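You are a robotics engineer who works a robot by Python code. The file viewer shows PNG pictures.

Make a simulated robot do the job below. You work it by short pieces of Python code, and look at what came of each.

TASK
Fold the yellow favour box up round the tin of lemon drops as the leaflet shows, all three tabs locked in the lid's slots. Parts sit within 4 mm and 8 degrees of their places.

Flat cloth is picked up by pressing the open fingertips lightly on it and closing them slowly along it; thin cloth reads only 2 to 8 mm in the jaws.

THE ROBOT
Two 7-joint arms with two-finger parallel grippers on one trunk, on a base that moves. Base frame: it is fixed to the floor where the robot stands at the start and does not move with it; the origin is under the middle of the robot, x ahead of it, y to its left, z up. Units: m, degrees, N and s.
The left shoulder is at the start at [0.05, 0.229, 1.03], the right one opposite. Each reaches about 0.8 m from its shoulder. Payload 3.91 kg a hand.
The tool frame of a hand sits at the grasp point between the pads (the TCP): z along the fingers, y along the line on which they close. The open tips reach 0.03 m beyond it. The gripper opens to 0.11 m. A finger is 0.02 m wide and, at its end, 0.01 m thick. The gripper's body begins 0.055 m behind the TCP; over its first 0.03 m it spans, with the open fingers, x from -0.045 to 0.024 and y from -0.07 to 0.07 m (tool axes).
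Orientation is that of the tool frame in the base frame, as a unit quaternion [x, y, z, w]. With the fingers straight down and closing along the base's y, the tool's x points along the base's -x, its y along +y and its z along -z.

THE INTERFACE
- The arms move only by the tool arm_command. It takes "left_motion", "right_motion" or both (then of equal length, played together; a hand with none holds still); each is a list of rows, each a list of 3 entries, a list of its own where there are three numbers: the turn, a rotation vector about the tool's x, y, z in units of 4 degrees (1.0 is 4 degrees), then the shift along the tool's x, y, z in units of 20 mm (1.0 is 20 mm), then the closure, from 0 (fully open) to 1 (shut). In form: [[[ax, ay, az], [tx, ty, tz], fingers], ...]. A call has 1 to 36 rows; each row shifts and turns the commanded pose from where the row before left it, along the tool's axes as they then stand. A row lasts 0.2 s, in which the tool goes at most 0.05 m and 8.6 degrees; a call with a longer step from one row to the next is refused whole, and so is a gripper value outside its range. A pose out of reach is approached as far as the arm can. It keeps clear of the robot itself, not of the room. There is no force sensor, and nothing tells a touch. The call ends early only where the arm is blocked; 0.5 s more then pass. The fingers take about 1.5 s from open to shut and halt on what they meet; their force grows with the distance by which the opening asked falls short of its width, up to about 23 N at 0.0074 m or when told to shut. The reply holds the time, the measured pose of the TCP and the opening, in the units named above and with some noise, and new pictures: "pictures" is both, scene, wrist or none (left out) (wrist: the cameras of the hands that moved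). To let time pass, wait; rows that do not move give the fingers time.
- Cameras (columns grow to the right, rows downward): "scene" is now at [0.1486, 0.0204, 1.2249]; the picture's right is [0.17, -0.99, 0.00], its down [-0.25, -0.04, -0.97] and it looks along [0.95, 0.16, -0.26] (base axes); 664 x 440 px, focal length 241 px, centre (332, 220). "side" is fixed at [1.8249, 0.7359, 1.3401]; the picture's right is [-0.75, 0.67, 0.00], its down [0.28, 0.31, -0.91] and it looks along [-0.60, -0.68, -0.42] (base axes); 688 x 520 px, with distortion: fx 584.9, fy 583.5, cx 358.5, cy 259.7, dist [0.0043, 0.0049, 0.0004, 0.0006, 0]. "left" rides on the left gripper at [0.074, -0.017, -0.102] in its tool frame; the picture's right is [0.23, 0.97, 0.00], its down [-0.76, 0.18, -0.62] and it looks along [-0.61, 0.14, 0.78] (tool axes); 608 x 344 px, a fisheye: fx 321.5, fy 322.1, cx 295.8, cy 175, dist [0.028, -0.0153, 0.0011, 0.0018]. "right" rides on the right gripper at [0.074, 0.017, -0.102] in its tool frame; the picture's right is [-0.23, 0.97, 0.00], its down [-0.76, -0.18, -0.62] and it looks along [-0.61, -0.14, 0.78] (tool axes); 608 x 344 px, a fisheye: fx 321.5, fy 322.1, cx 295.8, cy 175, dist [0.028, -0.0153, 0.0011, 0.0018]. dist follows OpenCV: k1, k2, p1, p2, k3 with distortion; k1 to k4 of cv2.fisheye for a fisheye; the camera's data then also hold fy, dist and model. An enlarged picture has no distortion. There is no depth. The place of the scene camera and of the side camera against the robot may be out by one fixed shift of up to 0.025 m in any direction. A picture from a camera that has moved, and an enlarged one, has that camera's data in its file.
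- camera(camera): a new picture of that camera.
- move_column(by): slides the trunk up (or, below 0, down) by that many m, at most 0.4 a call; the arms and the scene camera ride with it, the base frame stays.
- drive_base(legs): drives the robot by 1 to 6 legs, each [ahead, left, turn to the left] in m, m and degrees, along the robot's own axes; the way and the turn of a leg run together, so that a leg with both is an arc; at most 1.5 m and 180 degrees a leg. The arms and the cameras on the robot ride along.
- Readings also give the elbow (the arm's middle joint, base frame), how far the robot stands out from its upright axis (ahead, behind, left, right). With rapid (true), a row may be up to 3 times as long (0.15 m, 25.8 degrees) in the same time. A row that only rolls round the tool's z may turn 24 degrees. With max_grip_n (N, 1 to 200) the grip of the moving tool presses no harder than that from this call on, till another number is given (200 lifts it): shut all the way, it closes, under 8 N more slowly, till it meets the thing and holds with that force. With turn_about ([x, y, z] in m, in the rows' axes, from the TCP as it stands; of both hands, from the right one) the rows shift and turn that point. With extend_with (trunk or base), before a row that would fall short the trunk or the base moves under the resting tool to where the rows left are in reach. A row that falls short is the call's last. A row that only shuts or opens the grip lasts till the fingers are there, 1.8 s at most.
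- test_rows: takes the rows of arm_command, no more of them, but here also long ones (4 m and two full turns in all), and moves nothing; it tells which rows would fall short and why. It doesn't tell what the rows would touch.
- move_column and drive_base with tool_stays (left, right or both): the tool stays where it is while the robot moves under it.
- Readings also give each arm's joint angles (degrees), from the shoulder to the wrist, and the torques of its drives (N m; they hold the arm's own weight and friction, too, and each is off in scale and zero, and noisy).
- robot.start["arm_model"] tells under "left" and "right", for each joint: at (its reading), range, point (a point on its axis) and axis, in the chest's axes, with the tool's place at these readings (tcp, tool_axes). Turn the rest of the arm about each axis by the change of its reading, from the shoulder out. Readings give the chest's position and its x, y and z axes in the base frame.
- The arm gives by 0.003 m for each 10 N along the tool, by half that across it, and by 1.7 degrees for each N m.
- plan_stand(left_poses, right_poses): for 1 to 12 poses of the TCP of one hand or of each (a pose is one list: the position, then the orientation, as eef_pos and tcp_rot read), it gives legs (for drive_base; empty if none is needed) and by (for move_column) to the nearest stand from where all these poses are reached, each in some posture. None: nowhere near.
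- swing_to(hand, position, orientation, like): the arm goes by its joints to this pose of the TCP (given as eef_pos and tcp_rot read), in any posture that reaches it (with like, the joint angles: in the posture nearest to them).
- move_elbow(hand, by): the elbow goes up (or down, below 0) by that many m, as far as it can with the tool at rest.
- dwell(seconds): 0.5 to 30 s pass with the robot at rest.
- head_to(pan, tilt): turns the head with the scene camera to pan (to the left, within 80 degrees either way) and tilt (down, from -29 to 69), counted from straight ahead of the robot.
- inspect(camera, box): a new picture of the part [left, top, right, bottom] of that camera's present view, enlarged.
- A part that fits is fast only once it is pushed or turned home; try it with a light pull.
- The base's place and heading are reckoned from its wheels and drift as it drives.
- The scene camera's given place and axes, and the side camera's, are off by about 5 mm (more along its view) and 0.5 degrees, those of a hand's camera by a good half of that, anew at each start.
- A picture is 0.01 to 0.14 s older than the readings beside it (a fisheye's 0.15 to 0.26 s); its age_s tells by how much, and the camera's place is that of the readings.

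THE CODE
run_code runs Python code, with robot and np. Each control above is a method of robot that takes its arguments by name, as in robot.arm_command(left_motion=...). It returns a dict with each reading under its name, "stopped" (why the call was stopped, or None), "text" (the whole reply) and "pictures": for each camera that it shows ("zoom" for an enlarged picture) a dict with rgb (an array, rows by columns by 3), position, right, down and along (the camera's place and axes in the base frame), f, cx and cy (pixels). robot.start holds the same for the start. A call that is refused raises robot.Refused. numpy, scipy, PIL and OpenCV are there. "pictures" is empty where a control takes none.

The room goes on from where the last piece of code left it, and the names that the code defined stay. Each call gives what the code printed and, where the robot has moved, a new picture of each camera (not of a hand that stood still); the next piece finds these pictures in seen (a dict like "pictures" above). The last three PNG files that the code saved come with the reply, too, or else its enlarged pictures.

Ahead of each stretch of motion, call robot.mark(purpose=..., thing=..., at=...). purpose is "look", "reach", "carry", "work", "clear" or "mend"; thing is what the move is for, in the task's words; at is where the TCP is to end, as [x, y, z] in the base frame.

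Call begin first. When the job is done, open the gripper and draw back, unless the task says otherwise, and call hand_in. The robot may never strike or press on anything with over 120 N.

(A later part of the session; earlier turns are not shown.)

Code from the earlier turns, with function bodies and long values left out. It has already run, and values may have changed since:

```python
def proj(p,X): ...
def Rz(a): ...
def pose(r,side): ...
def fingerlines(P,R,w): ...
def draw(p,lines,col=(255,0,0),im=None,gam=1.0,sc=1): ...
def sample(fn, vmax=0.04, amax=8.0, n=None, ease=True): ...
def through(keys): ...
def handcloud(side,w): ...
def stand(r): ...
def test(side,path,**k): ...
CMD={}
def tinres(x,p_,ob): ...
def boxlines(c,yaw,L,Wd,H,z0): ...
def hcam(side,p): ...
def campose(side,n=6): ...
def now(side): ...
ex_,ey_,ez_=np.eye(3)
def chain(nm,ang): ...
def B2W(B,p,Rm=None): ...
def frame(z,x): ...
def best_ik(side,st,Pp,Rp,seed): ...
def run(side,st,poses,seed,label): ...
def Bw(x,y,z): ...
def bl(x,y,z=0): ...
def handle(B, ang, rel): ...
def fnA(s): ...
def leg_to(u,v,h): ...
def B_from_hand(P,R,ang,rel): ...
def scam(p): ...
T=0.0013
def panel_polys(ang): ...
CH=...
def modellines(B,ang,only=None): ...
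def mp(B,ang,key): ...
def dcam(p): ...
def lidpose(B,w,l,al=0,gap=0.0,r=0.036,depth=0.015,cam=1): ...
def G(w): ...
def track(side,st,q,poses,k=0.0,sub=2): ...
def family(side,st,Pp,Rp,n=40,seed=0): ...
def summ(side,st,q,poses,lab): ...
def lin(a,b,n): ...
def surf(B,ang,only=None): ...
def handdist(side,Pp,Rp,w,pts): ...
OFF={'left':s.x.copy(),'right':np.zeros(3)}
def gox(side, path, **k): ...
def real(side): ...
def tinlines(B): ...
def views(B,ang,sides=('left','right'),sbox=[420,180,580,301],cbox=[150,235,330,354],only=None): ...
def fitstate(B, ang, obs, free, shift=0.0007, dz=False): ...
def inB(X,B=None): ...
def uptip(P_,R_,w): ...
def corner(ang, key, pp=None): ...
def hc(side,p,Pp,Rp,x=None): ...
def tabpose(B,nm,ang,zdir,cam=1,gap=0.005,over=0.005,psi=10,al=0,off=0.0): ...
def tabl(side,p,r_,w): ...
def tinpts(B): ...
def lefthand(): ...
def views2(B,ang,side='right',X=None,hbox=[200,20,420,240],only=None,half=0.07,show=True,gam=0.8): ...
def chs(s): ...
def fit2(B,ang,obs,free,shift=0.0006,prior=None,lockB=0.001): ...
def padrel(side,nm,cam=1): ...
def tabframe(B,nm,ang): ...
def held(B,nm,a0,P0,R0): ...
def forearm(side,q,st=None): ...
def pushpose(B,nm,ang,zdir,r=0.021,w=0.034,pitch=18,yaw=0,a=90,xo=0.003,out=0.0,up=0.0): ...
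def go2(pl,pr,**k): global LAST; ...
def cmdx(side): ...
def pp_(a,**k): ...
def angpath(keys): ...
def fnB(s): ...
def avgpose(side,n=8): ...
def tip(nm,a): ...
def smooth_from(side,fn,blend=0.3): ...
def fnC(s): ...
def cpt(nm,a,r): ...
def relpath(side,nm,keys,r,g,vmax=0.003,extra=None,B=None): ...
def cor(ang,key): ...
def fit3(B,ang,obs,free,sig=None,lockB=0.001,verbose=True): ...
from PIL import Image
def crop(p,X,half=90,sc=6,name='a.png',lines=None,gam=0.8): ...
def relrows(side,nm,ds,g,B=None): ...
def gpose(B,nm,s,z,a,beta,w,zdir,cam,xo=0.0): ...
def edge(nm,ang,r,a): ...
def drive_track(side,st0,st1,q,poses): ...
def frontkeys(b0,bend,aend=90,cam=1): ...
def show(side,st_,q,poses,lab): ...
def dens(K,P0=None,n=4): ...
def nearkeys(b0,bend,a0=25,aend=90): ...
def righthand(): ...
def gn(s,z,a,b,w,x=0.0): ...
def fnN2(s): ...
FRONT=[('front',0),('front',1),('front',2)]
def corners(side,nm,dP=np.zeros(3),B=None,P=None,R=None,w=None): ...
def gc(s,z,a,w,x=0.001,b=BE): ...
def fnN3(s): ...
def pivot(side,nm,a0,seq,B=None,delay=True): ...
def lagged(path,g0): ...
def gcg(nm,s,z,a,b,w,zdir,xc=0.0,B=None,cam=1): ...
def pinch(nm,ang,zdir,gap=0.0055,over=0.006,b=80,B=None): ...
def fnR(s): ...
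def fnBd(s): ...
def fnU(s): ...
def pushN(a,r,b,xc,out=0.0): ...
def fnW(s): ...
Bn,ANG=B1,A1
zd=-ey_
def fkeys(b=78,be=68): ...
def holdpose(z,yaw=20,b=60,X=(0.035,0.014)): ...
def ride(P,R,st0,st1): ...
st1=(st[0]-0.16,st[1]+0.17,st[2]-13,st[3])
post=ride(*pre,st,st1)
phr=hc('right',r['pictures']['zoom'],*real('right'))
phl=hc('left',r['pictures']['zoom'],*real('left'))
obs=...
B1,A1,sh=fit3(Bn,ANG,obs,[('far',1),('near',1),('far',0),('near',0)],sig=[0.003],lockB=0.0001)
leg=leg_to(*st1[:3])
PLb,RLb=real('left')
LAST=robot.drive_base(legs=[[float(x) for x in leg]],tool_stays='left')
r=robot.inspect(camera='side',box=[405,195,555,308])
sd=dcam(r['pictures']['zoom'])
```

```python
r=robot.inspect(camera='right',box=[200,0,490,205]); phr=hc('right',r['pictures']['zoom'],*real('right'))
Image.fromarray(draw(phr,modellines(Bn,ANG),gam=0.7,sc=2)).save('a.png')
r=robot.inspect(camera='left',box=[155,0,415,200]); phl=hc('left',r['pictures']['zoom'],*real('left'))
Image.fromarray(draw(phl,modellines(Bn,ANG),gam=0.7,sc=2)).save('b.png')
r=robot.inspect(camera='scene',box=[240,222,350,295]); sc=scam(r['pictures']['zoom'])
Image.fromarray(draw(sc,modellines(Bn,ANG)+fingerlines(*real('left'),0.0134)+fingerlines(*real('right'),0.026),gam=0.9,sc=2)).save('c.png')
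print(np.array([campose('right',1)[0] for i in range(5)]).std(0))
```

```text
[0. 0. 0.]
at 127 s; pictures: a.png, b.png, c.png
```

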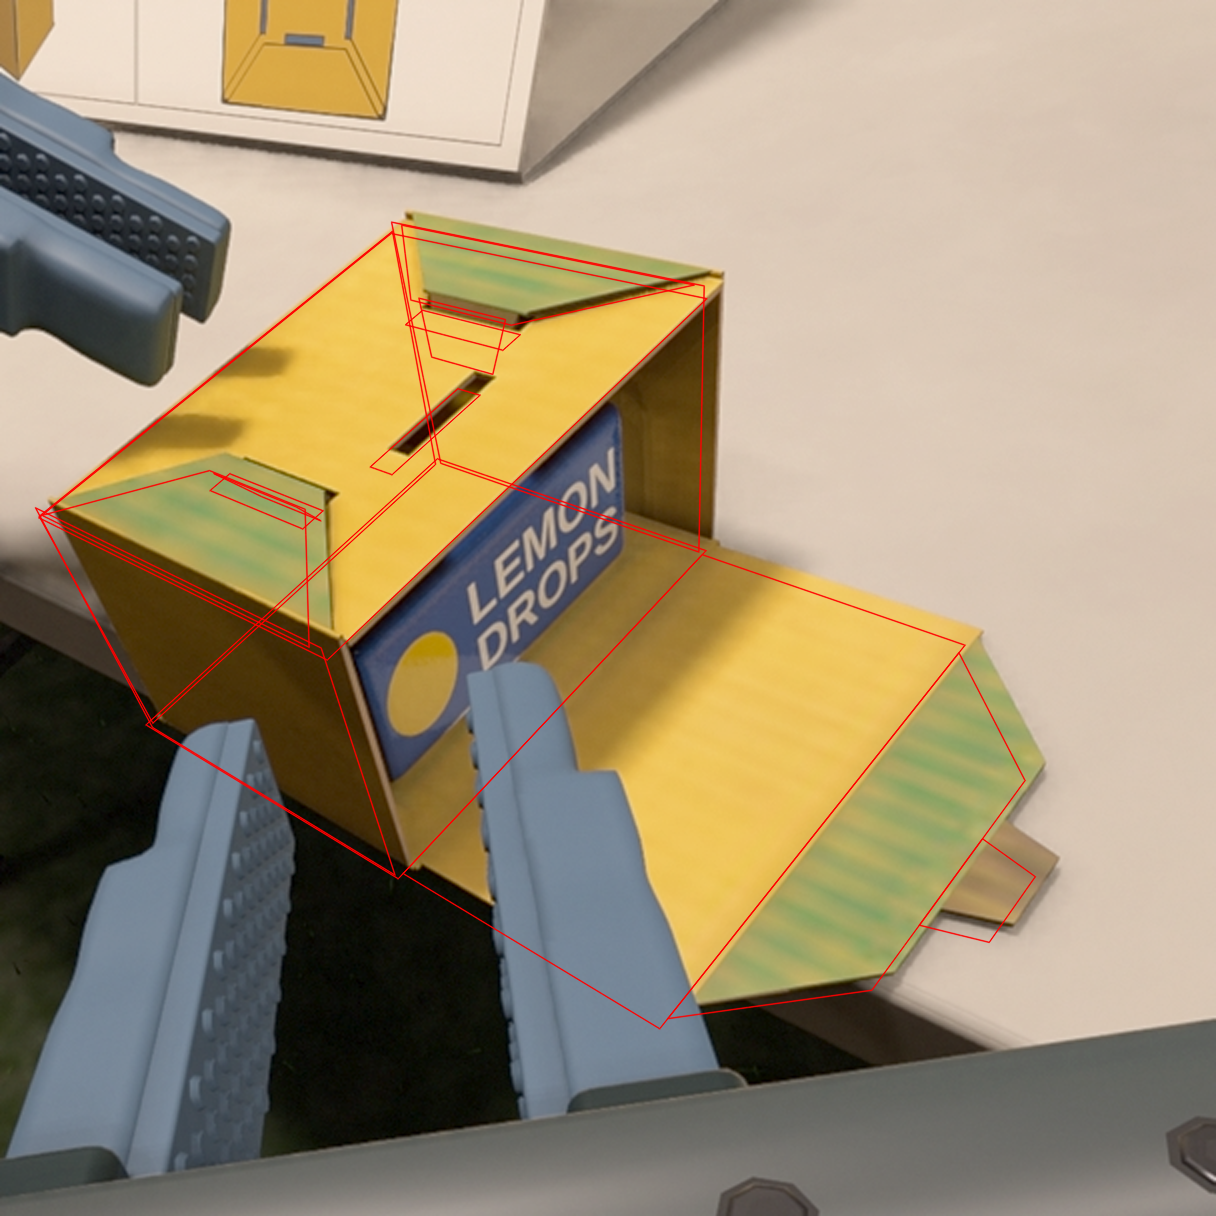

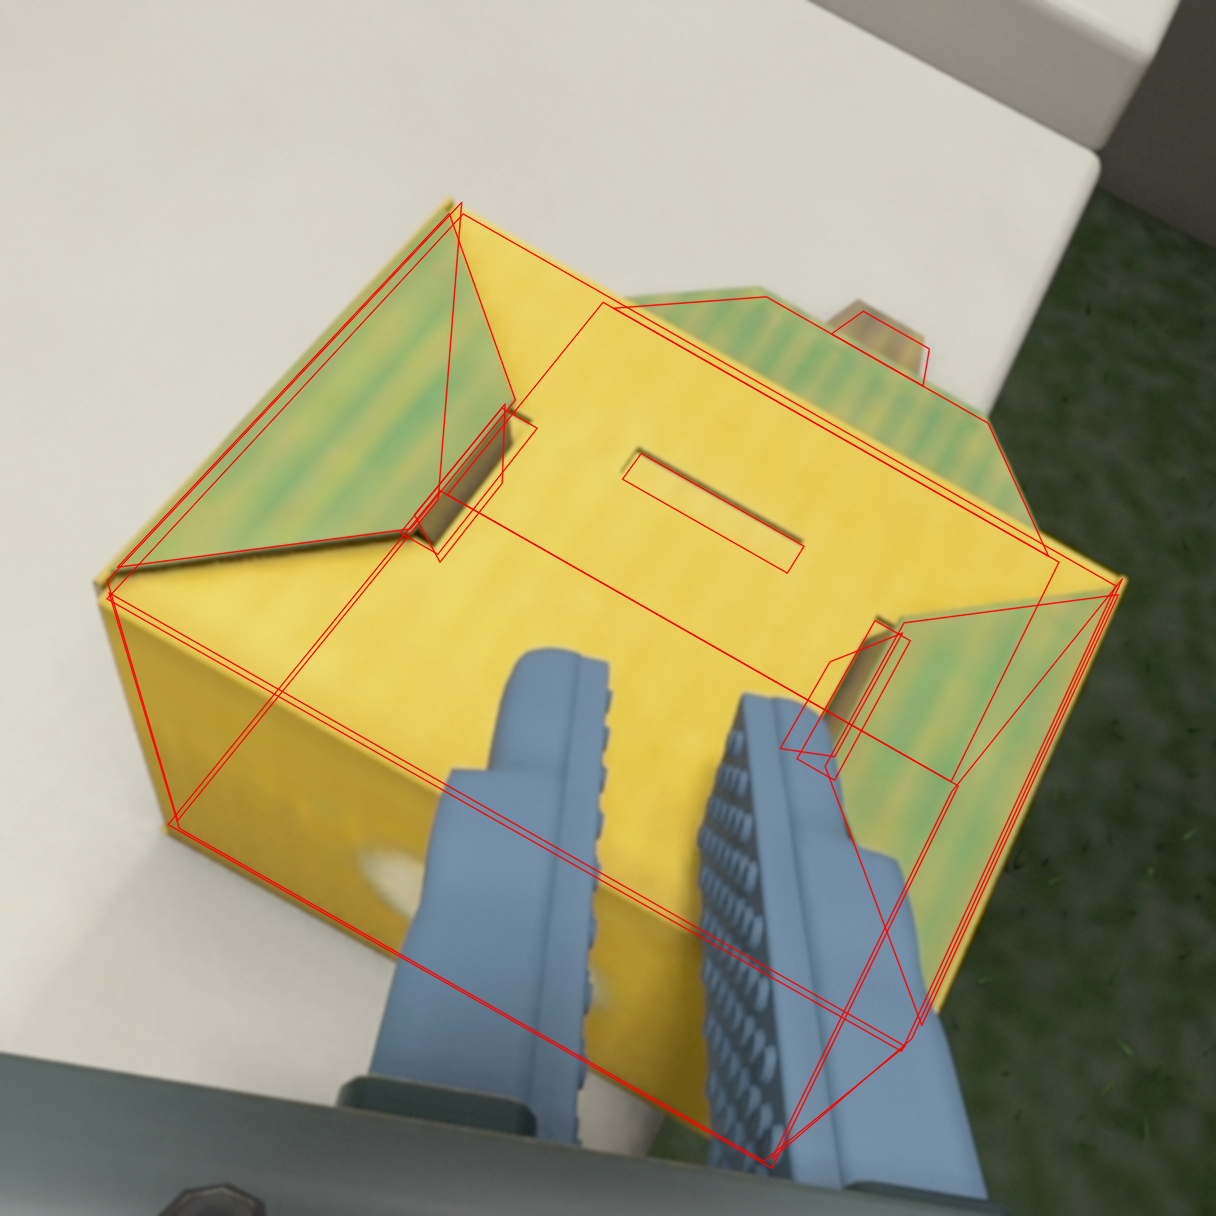

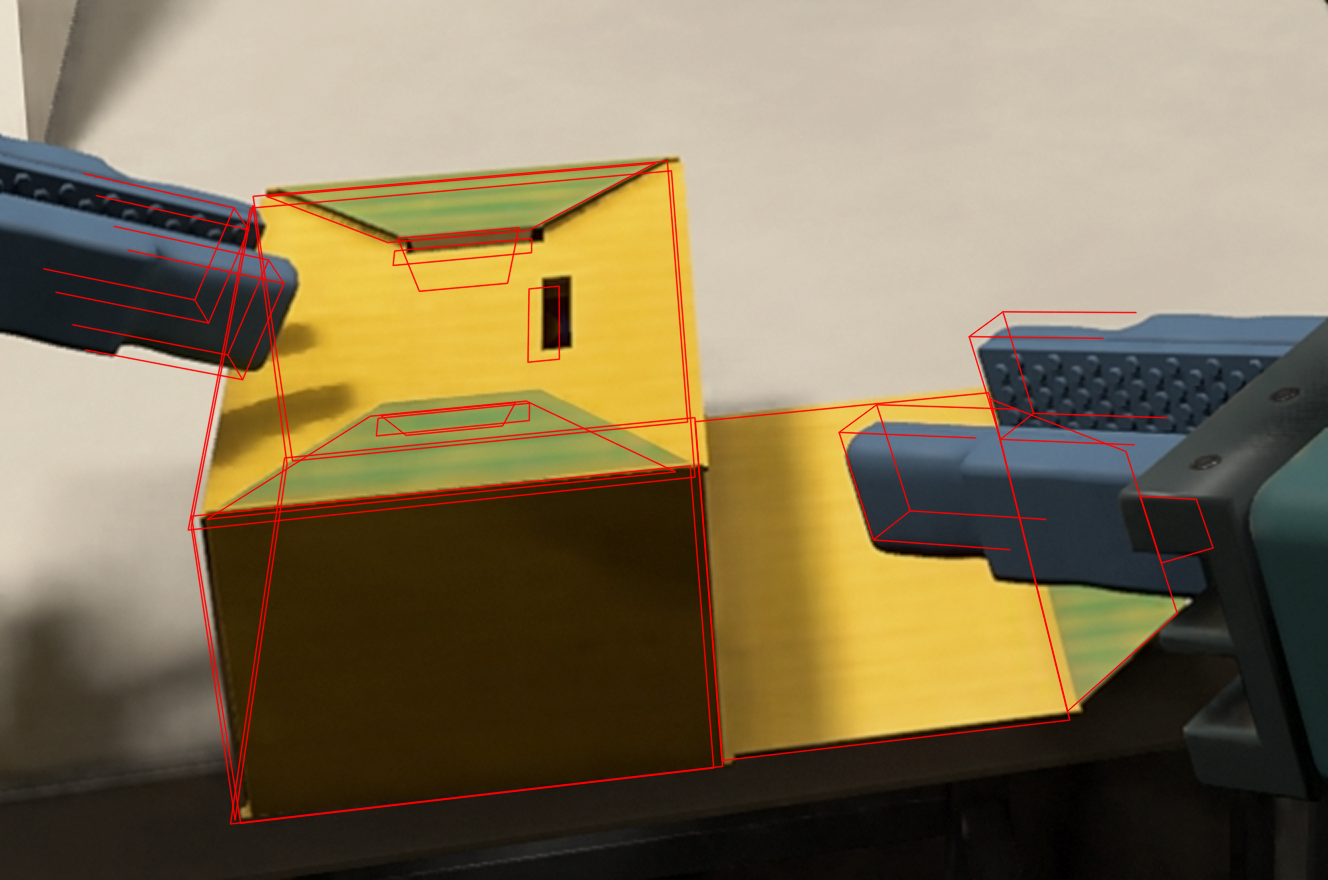

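```python
ANG['far'][2]=68
obs=[(phr,{('far0',1,'m'):(408,214),('far0',2,'m'):(721,272),('near0',2,'m'):(50,500),('near0',1,'m'):(341,637),('front0',1):(982,631),('front1',1):(1044,764),('front1',2):(896,970),('front2',1):(1058,858),('front2',2):(1012,923),('base',3):(417,869),('sF',1):(494,377),('sF',3):(389,448)}),
(phl,{('far0',2,'m'):(451,200),('far0',1,'m'):(97,582),('near0',1,'m'):(1124,578),('sF',1):(639,448),('sF',2):(803,541),('sf',1):(532,421),('sf',0):(433,549),('sn',1):(877,617),('front1',1):(759,287),('front2',1):(858,299),('base',1):(165,830)}),
(sc,{('far0',1,'m'):(267,190),('far0',2,'m'):(680,158),('near0',2,'m'):(202,516),('near0',1,'m'):(708,466),('sF',0):(543,279),('sF',2):(572,346),('front0',2):(1081,710),('base',0):(241,817)})]
B1,A1,sh=fit3(Bn,ANG,obs,[],sig=[0.01,0.01,0.01],lockB=0.00001)
print(OFF)
```

```text
B [ 0.9549  0.0946  0.8492 63.7233] {'back': [90.7, 89.1], 'front': [0.0, 0.0, 0.0], 'near': [91.0, 87.0, 55.0], 'far': [90.9, 86.5, 68.0]} maxres 4.3 shift(box) [[1.5, 4.2, -0.3], [-1.0, 0.1, -0.9], [2.5, 0.0, -0.6]]
{'left': array([ 0.0001,  0.004 , -0.0003]), 'right': array([ 0.0006, -0.0001, -0.0009])}
at 127 s; pictures: none, as the robot has not moved
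```

```python
Bn=B1; Rb=Rz(Bn[3])
OFF['right']=OFF['right']+sh[0]; OFF['left']=OFF['left']+sh[1]
SCOFF=sh[2].copy(); _scam0=scam
def scam(p):
    p=dict(_scam0(p)); p['position']=np.array(p['position'])+SCOFF; return p
st=stand(LAST); qL=np.array(LAST['left_joint angles']); qR=np.array(LAST['right_joint angles'])
PL,RL=real('left'); PR,RR=real('right')
BF=80; WF=0.026
def gf(s,z,a,y,b=BF,w=WF): return gcg('front',s,z,a,b,w,zd,-y)
keys=[(0,PR,RR,G(WF)),(0.72,*gf(0.094,0.006,18,0.078,b=79),G(WF)),(0.88,*gf(0.092,-0.007,4,0.070),G(WF)),(1,*gf(0.092,-0.007,3,0.055),G(WF))]
pA=sample(through(keys),vmax=0.016,amax=8.2)
pts=surf(Bn,ANG)
for p,r_,g in pA: print(inB(p),handdist('right',p,r_,WF,pts),tabl('right',p,r_,WF))
Q=show('right',st,qR,[(p,r_) for p,r_,g in pA],'approach'); print(Q[::3].round().astype(int))
test('right',[(p-OFF['right'],r_,g) for p,r_,g in pA])
```

```text
[[-104.8  110.    94.3]] {'body': 119.4, 'cam': 188.5, 'f+': 57.5, 'f-': 54.0} 99
[[-104.8  109.9   87.5]] {'body': 114.5, 'cam': 186.2, 'f+': 56.4, 'f-': 51.5} 99
[[-104.8  109.8   80.8]] {'body': 110.3, 'cam': 184.3, 'f+': 56.0, 'f-': 49.3} 99
[[-104.8  109.6   74.1]] {'body': 105.0, 'cam': 179.8, 'f+': 54.6, 'f-': 47.2} 99
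[[-104.8  109.3   67.4]] {'body': 101.5, 'cam': 172.3, 'f+': 47.6, 'f-': 45.2} 99
[[-104.8  109.    60.7]] {'body': 99.6, 'cam': 165.7, 'f+': 41.0, 'f-': 43.3} 99
[[-104.8  108.6   54.1]] {'body': 99.2, 'cam': 160.1, 'f+': 34.7, 'f-': 42.0} 99
[[-104.8  108.1   47.4]] {'body': 99.3, 'cam': 155.7, 'f+': 29.0, 'f-': 40.9} 99
[[-104.8  107.5   40.8]] {'body': 99.7, 'cam': 152.4, 'f+': 24.2, 'f-': 40.4} 99
[[-104.8  106.8   34.2]] {'body': 100.1, 'cam': 150.2, 'f+': 20.5, 'f-': 40.8} 99
[[-104.8  106.1   27.6]] {'body': 100.5, 'cam': 148.9, 'f+': 16.9, 'f-': 40.1} 99
[[-104.8  104.9   19.9]] {'body': 99.7, 'cam': 147.0, 'f+': 14.8, 'f-': 33.7} 99
[[-105.7  100.8    9.2]] {'body': 95.1, 'cam': 141.8, 'f+': 10.9, 'f-': 24.4} 99
[[-106.4   90.3    6.8]] {'body': 84.8, 'cam': 133.0, 'f+': 5.9, 'f-': 19.3} 99
[[-106.4   82.8    6.8]] {'body': 77.4, 'cam': 126.6, 'f+': 5.9, 'f-': 19.0} 99
approach margin [40, 72, 2, 17, 135, 37, 114] min|j6| 19.0 maxstep 8.0 fore 186.0 end [76, 49, -110, 118, -28, -75, 19]
[[ 130   61 -145  124  -16  -19  -58]
 [ 110   64 -130  127  -24  -35  -41]
 [  97   60 -123  127  -27  -54  -22]
 [  87   54 -117  126  -25  -70   -6]
 [  77   50 -111  122  -28  -78   13]]
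every row is in reach
at 127 s; pictures: scene, side
```

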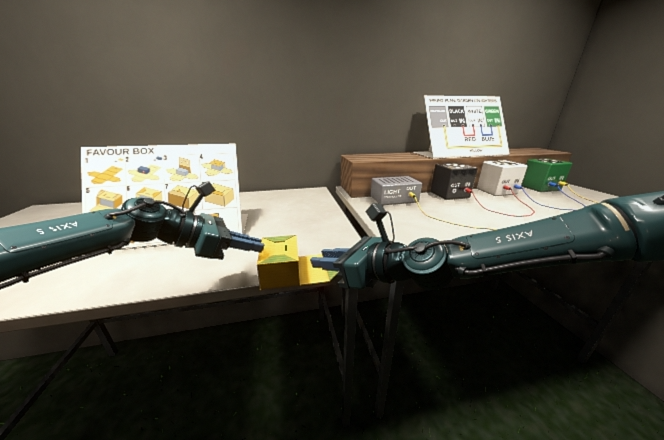

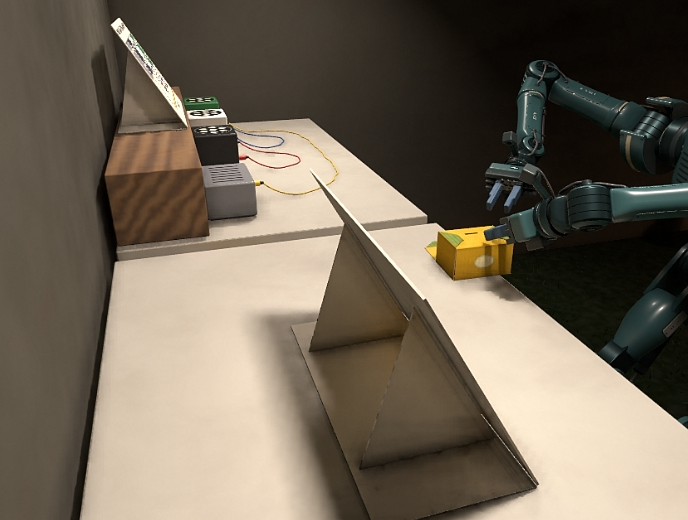

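```python
hp=holdpose(0.0640)
pl=sample(through([(0,PL,RL,G(0.0136)),(0.6,*holdpose(0.069),G(0.0136)),(1,*hp,G(0.0136))]),n=8)
CMD['right']=pose(LAST,'right'); CMD['left']=pose(LAST,'left')
t0=LAST['left_joint torques']
robot.mark(purpose='reach',thing='front wall of the favour box',at=list(pA[-1][0]))
go2(pl,pA); print(t0,LAST['left_joint torques'])
r=robot.inspect(camera='right',box=[130,20,430,230]); phr=hc('right',r['pictures']['zoom'],*real('right'))
Image.fromarray(draw(phr,modellines(Bn,ANG),gam=0.6,sc=2)).save('a.png')
r=robot.inspect(camera='scene',box=[240,222,380,315]); sc=scam(r['pictures']['zoom'])
Image.fromarray(draw(sc,modellines(Bn,ANG)+fingerlines(*real('left'),0.0134)+fingerlines(*real('right'),0.026),gam=0.9,sc=2)).save('b.png')
r=robot.inspect(camera='side',box=[415,205,535,296]); sd=dcam(r['pictures']['zoom'])
Image.fromarray(draw(sd,fingerlines(*real('left'),0.0134),gam=0.8,sc=2)).save('c.png')
```

```text
stopped None
left [0.9603 0.1491 0.9386] err mm [-0.2 -0.8  0.6] w 0.0132 [99.8, 13.0, -112.1, 53.6, -13.3, 44.6, -72.4]
right [0.8362 0.0331 0.8577] err mm [0.2 0.3 0.5] w 0.0263 [71.7, 50.3, -103.9, 117.0, -29.7, -72.7, 16.4]
[16.36, -0.13, 5.11, -2.26, 0.44, -0.36, -0.11] [14.09, -0.82, 3.83, -2.02, 0.12, -0.09, -0.17]
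at 130 s; pictures: scene, right, left, side, a.png, b.png, c.png
```

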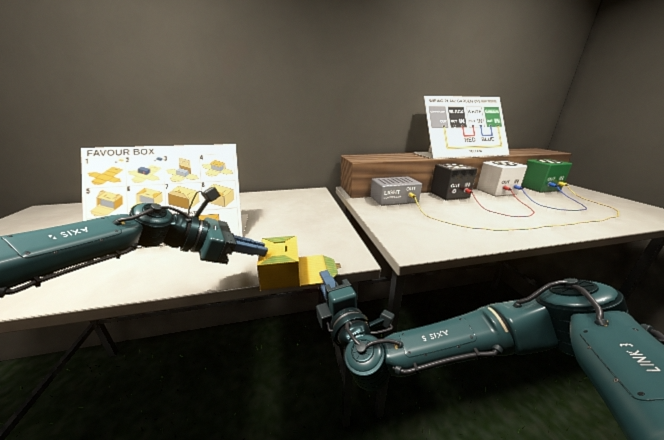

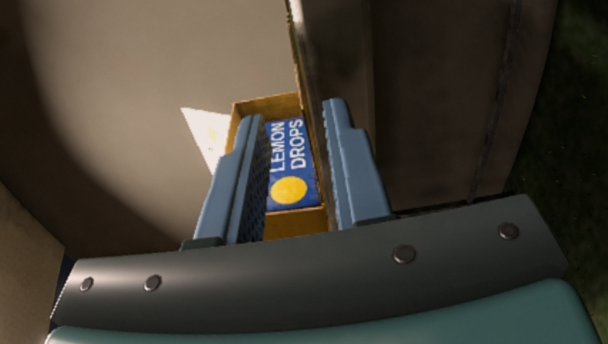

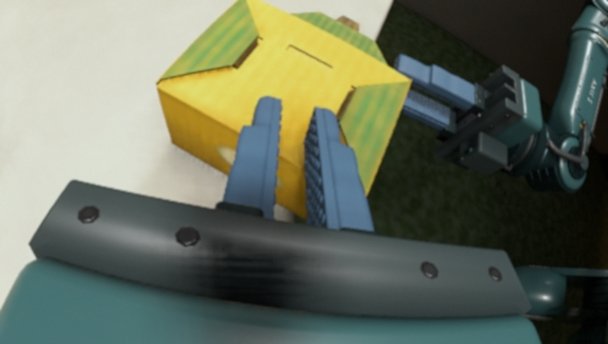

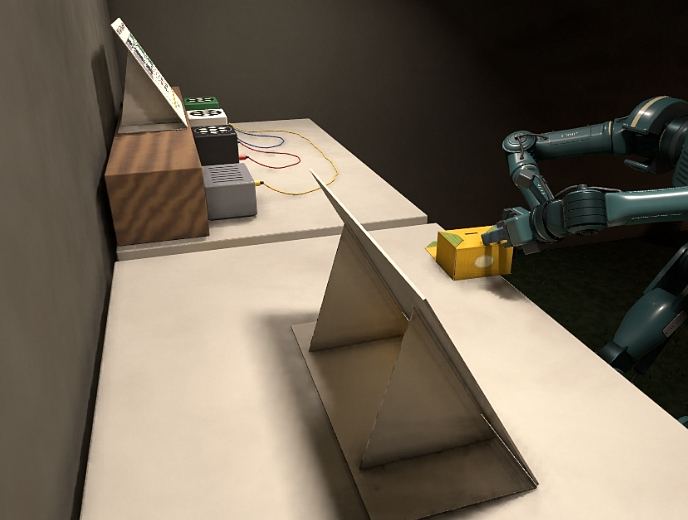

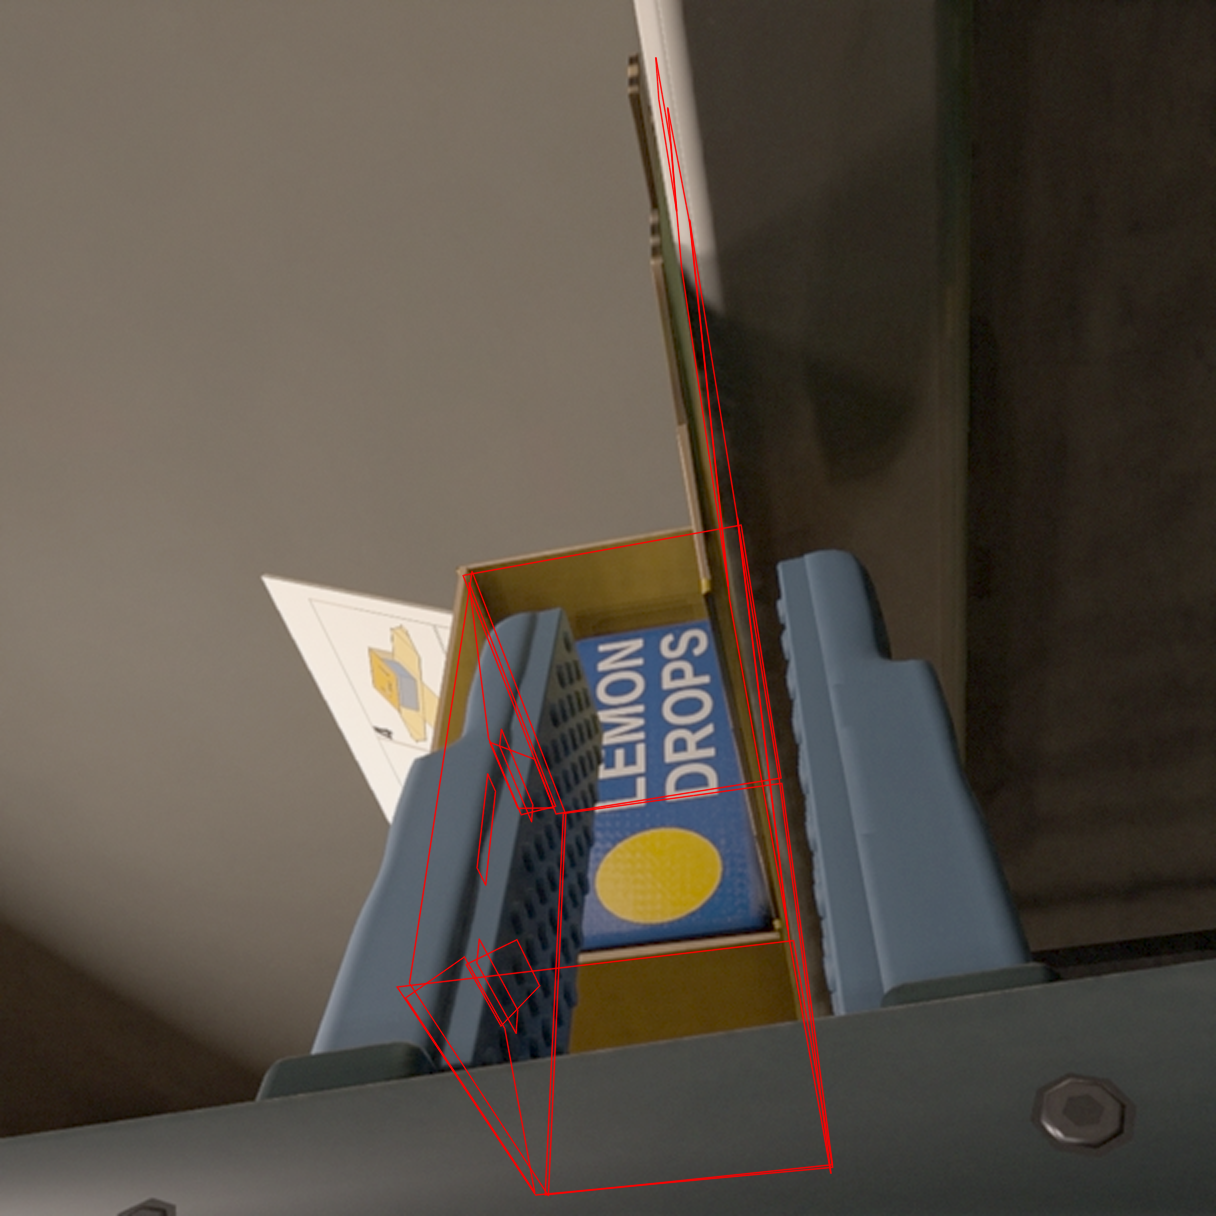

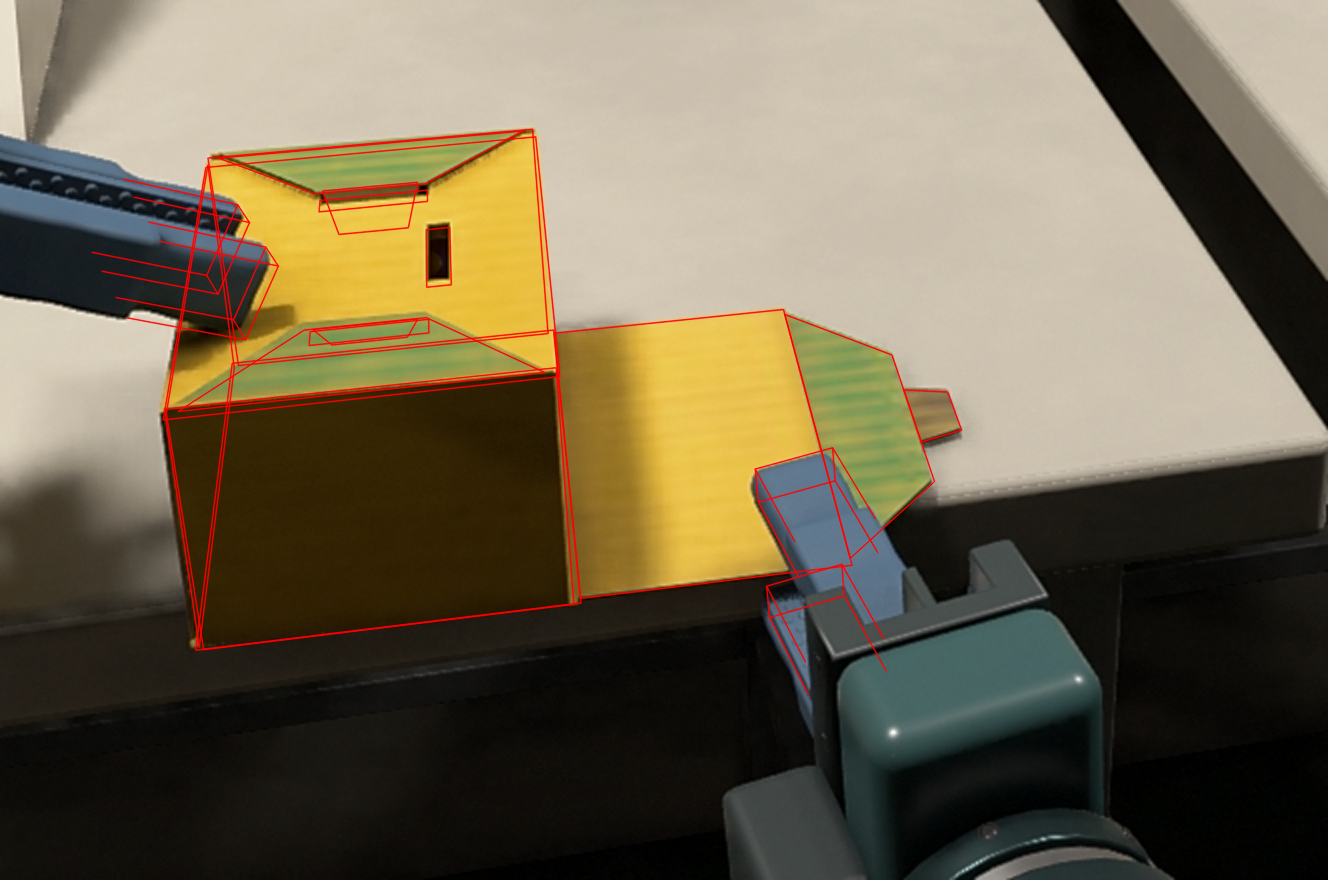

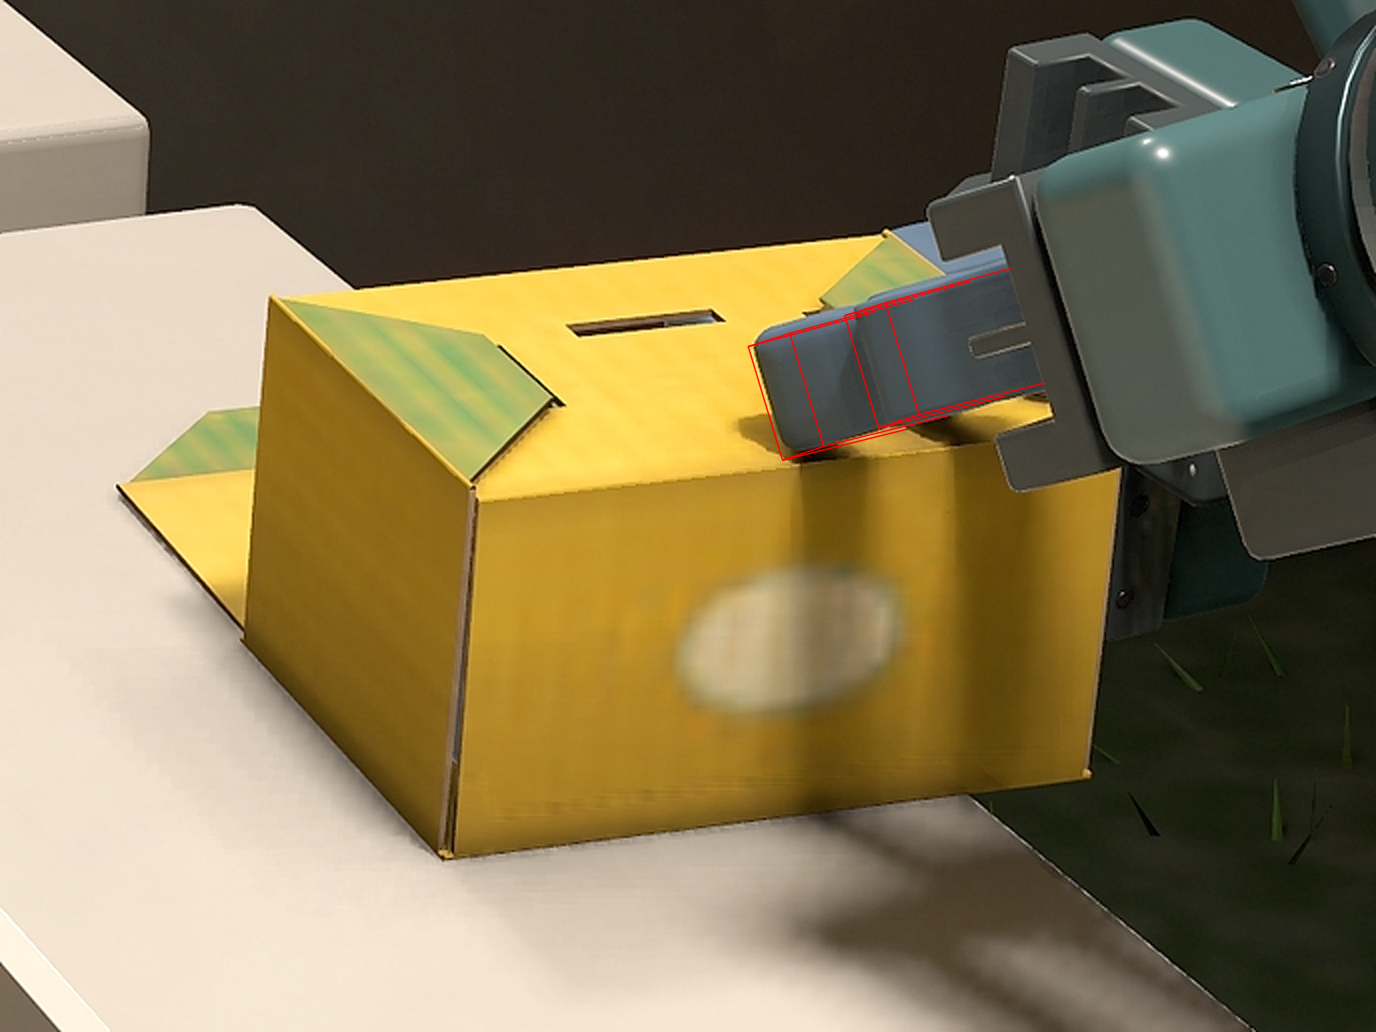

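```python
OFF['right']=OFF['right']+Rb@np.array([0,0.001,-0.002])
def along(nm,ang,rho):
    o=CH[nm][0]; L=CH[nm][2]; pts,ds=chain(nm,ang); i=0
    while i<2 and rho>L[i]: rho-=L[i]; i+=1
    d=ds[i]; c=pts[i]+d*rho+(d@ez_*o-(d@o)*ez_)*T/2
    return c@o,c[2]
apL=angpath([(0,0,0,0,0.047,0.055,3,-0.007),(0.10,0,0,0,0.047,0.046,3,-0.003),(0.25,12,0,0,0.049,0.045,13,0),(0.43,27,0,0,0.054,0.044,28,0),(0.72,46,4,0,0.079,0.018,50,0),(1,60,10,5,0.0985,-0.005,73,0)])
def fnLf(s):
    v=apL(s); e=along('front',v[:3],v[3]); return (*gf(e[0],e[1]+v[6],v[5],v[4]),G(WF))
pLf=sample(smooth_from('right',fnLf,0.15),vmax=0.010)
pts=surf(Bn,ANG,only=['back','near','far'])
for p,r_,g in pLf: print(inB(p),min(handdist('right',p,r_,WF,pts).values()),tabl('right',p,r_,WF))
qR=np.array(LAST['right_joint angles'])
Q=show('right',stand(LAST),qR,[(p,r_) for p,r_,g in pLf],'lift')
```

```text
[[-106.2   79.4    6.9]] 46.8 99
[[-106.6   73.4   12.7]] 47.8 99
[[-105.7   73.    22. ]] 44.7 99
[[-103.9   72.5   30.7]] 40.1 99
[[-101.7   72.1   38.9]] 34.4 63.0
[[-100.5   69.7   47.4]] 30.2 31.7
[[-101.    64.1   54.8]] 29.5 28.7
[[-101.5   58.    61.8]] 30.4 35.9
[[-101.3   51.9   68.8]] 31.1 43.2
[[-100.    46.1   75.9]] 31.5 50.8
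[[-97.3  40.7  83. ]] 31.7 58.7
[[-93.9  35.5  89.9]] 32.1 66.6
[[-89.7  30.3  96.3]] 32.9 74.3
[[-84.7  25.3 102.4]] 31.2 81.7
[[-81.9  22.8 105.2]] 29.0 85.3
lift margin [68, 63, 33, 24, 134, 41, 116] min|j6| 72.0 maxstep 8.0 fore 172.0 end [102, 40, -114, 111, 8, -73, -56]
at 130 s; pictures: none, as the robot has not moved
```

```python
PL,RL=cmdx('left')
pl=[(PL-ez_*0.001,RL,G(0.0136))]
CMD['right']=pose(LAST,'right')
robot.mark(purpose='work',thing='front wall of the favour box',at=list(pLf[-1][0]))
go2(pl,pLf); print(LAST['left_joint torques'])
ANG['front']=[60,10,5]
sd,sc,hr=views2(Bn,ANG,hbox=[200,50,400,250],X=B2W(Bn,np.array([-0.05,0.0,0.07])),half=0.08)
```

```text
stopped None
left [0.9602 0.149  0.9385] err mm [-0.3 -0.9  1.5] w 0.0132 [100.1, 13.0, -112.0, 53.6, -13.3, 44.7, -72.2]
right [0.9017 0.0275 0.9571] err mm [ 0.2 -0.2 -0.5] w 0.0264 [103.6, 39.5, -114.8, 110.2, 9.1, -72.4, -56.3]
[13.33, -1.06, 3.32, -1.82, -0.09, -0.02, -0.12]
at 133 s; pictures: scene, right, side, a.png, b.png, c.png
```

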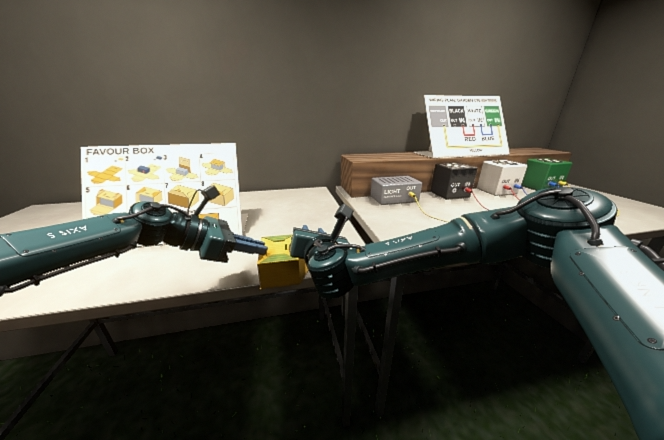

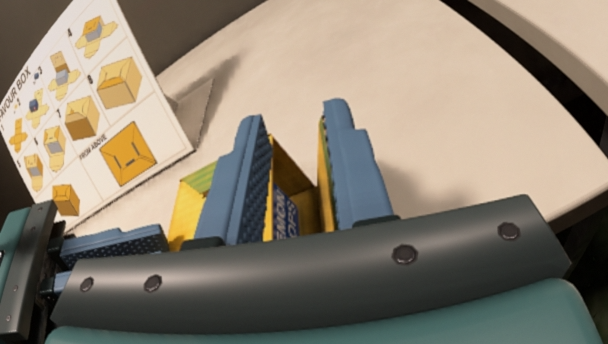

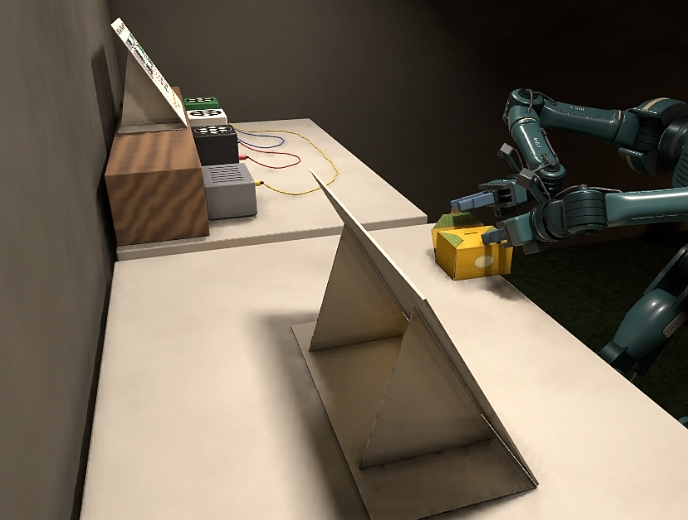

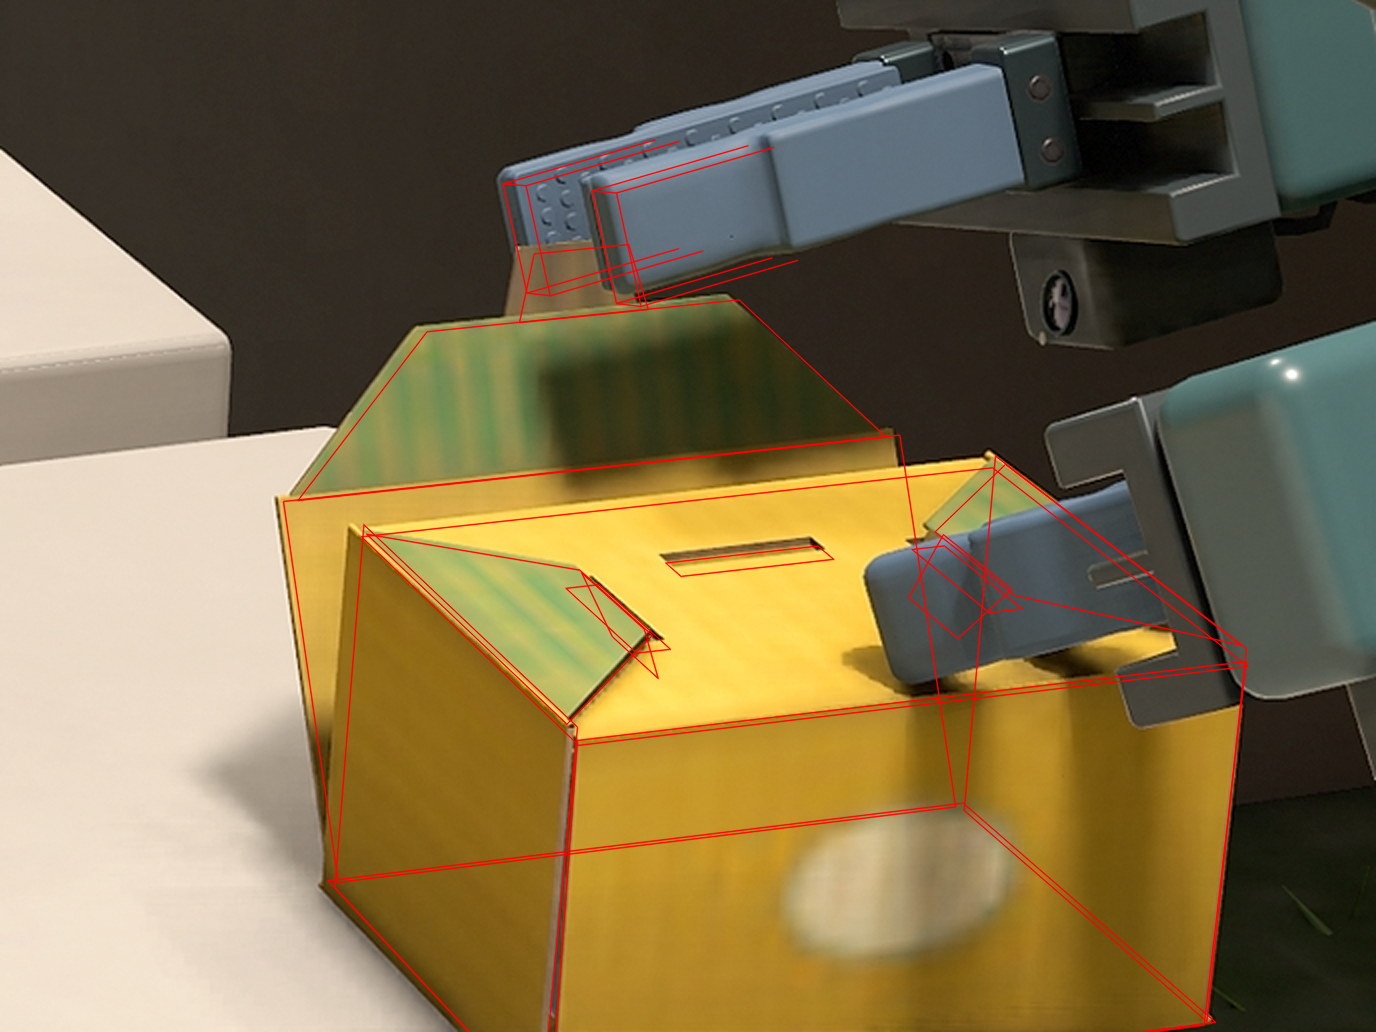

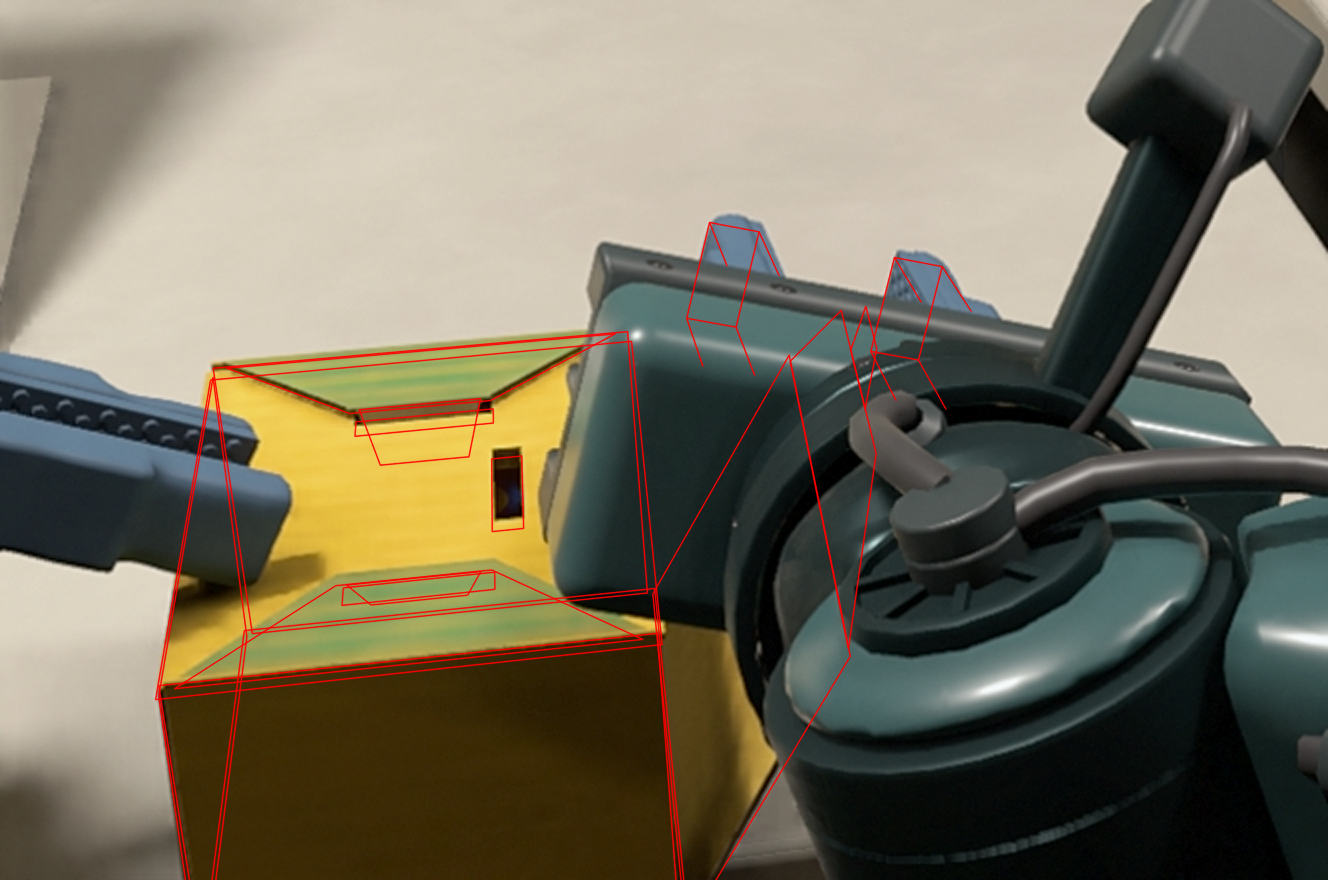

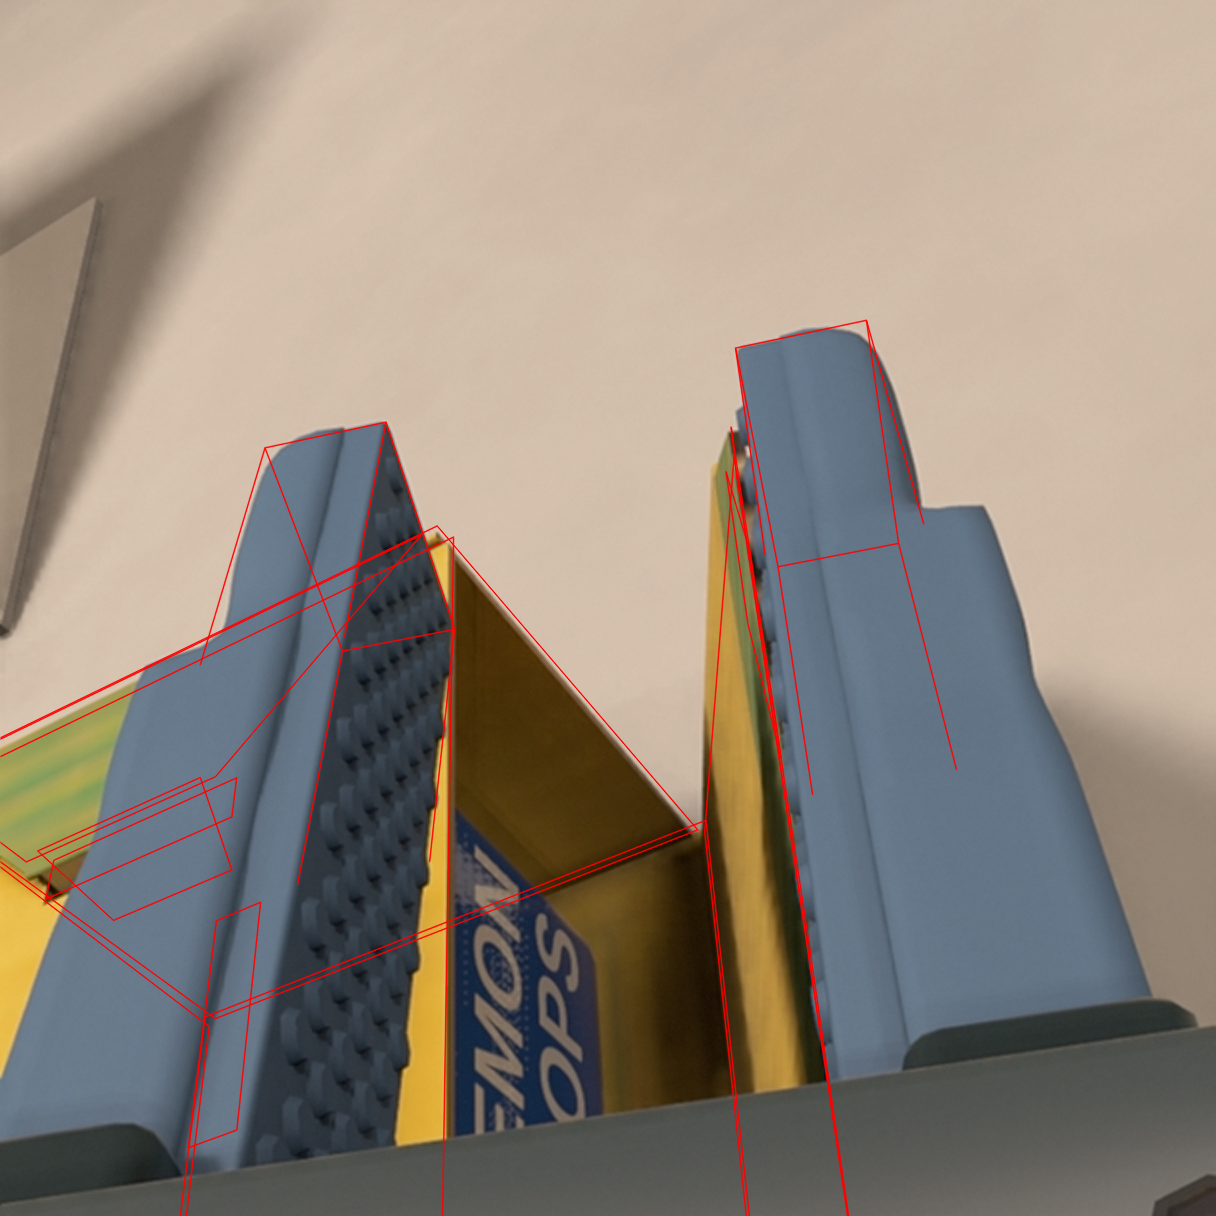

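```python
obs=[(sd,{('front2',1,'m'):(518,245),('front2',0,'m'):(505,316),('front1',1,'m'):(415,327),('front1',2,'m'):(731,295),('front0',1,'m'):(276,497),('front0',2,'m'):(892,429),('far0',2,'m'):(351,524),('near0',1,'m'):(990,453),('far0',1,'m'):(571,722),('base',2):(321,885),('base',0):(1213,1021),('sF',1):(660,555),('sF',2):(812,538),('sF',3):(828,549)}),
(sc,{('far0',1,'m'):(214,365),('near0',2,'m'):(160,686),('sF',0):(493,450),('sF',2):(523,516)}),
(hr,{('far0',2,'m'):(438,535),('base',2):(702,836),('front1',1,'m'):(733,432),('front0',1,'m'):(714,465),('sf',0):(46,902)})]
B1,A1,sh=fit3(Bn,ANG,obs,FRONT,sig=[0.0003,0.001,0.003],lockB=0.002)
print(corners('right','front',sh[2],B1), corners('right','front',B=B1))
print(np.array(chain('front',A1['front'])[0])*1000)
P_,R_=real('right')
def uv2(p,X): return np.ravel(proj(p,X))*2+0.5
for nm_,loc in [('A top outer',(0.01,0.013+0.01,0.03)),('A top pad',(0.01,0.013,0.03)),('B top pad',(0.01,-0.013,0.03)),('B low back',(-0.01,-0.023,0.03))]:
    sg=np.sign(R_[:,1]@(Rb@-ex_)); l=np.array(loc)*[1,sg,1]
    print(nm_,uv2(sd,P_+R_@l).round(),uv2(sd,P_+sh[2]+R_@l).round())
```

```text
B [ 0.9557  0.094   0.8492 64.2901] {'back': [90.7, 89.1], 'front': [62.3, 3.0, 1.5], 'near': [91.0, 87.0, 55.0], 'far': [90.9, 86.5, 68.0]} maxres 4.4 shift(box) [[0.0, 0.0, -0.5], [0.1, -0.1, -0.2], [-0.6, -1.1, 1.8]]
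[array([-90.8,  -4.4,  88.3]), array([-65.6,  -4.7,  96. ])] [array([-90.2,  -3.3,  86.4]), array([-65. ,  -3.6,  94.2])]
[[-45.4     -0.      -0.6   ]
 [-76.6527   0.      58.8904]
 [-87.9409   0.      83.4175]
 [-92.5982   0.      94.2595]]
A top outer [505. 184.] [498. 173.]
A top pad [528. 185.] [521. 175.]
B top pad [589. 190.] [583. 180.]
B low back [638. 306.] [632. 295.]
at 133 s; pictures: none, as the robot has not moved
```

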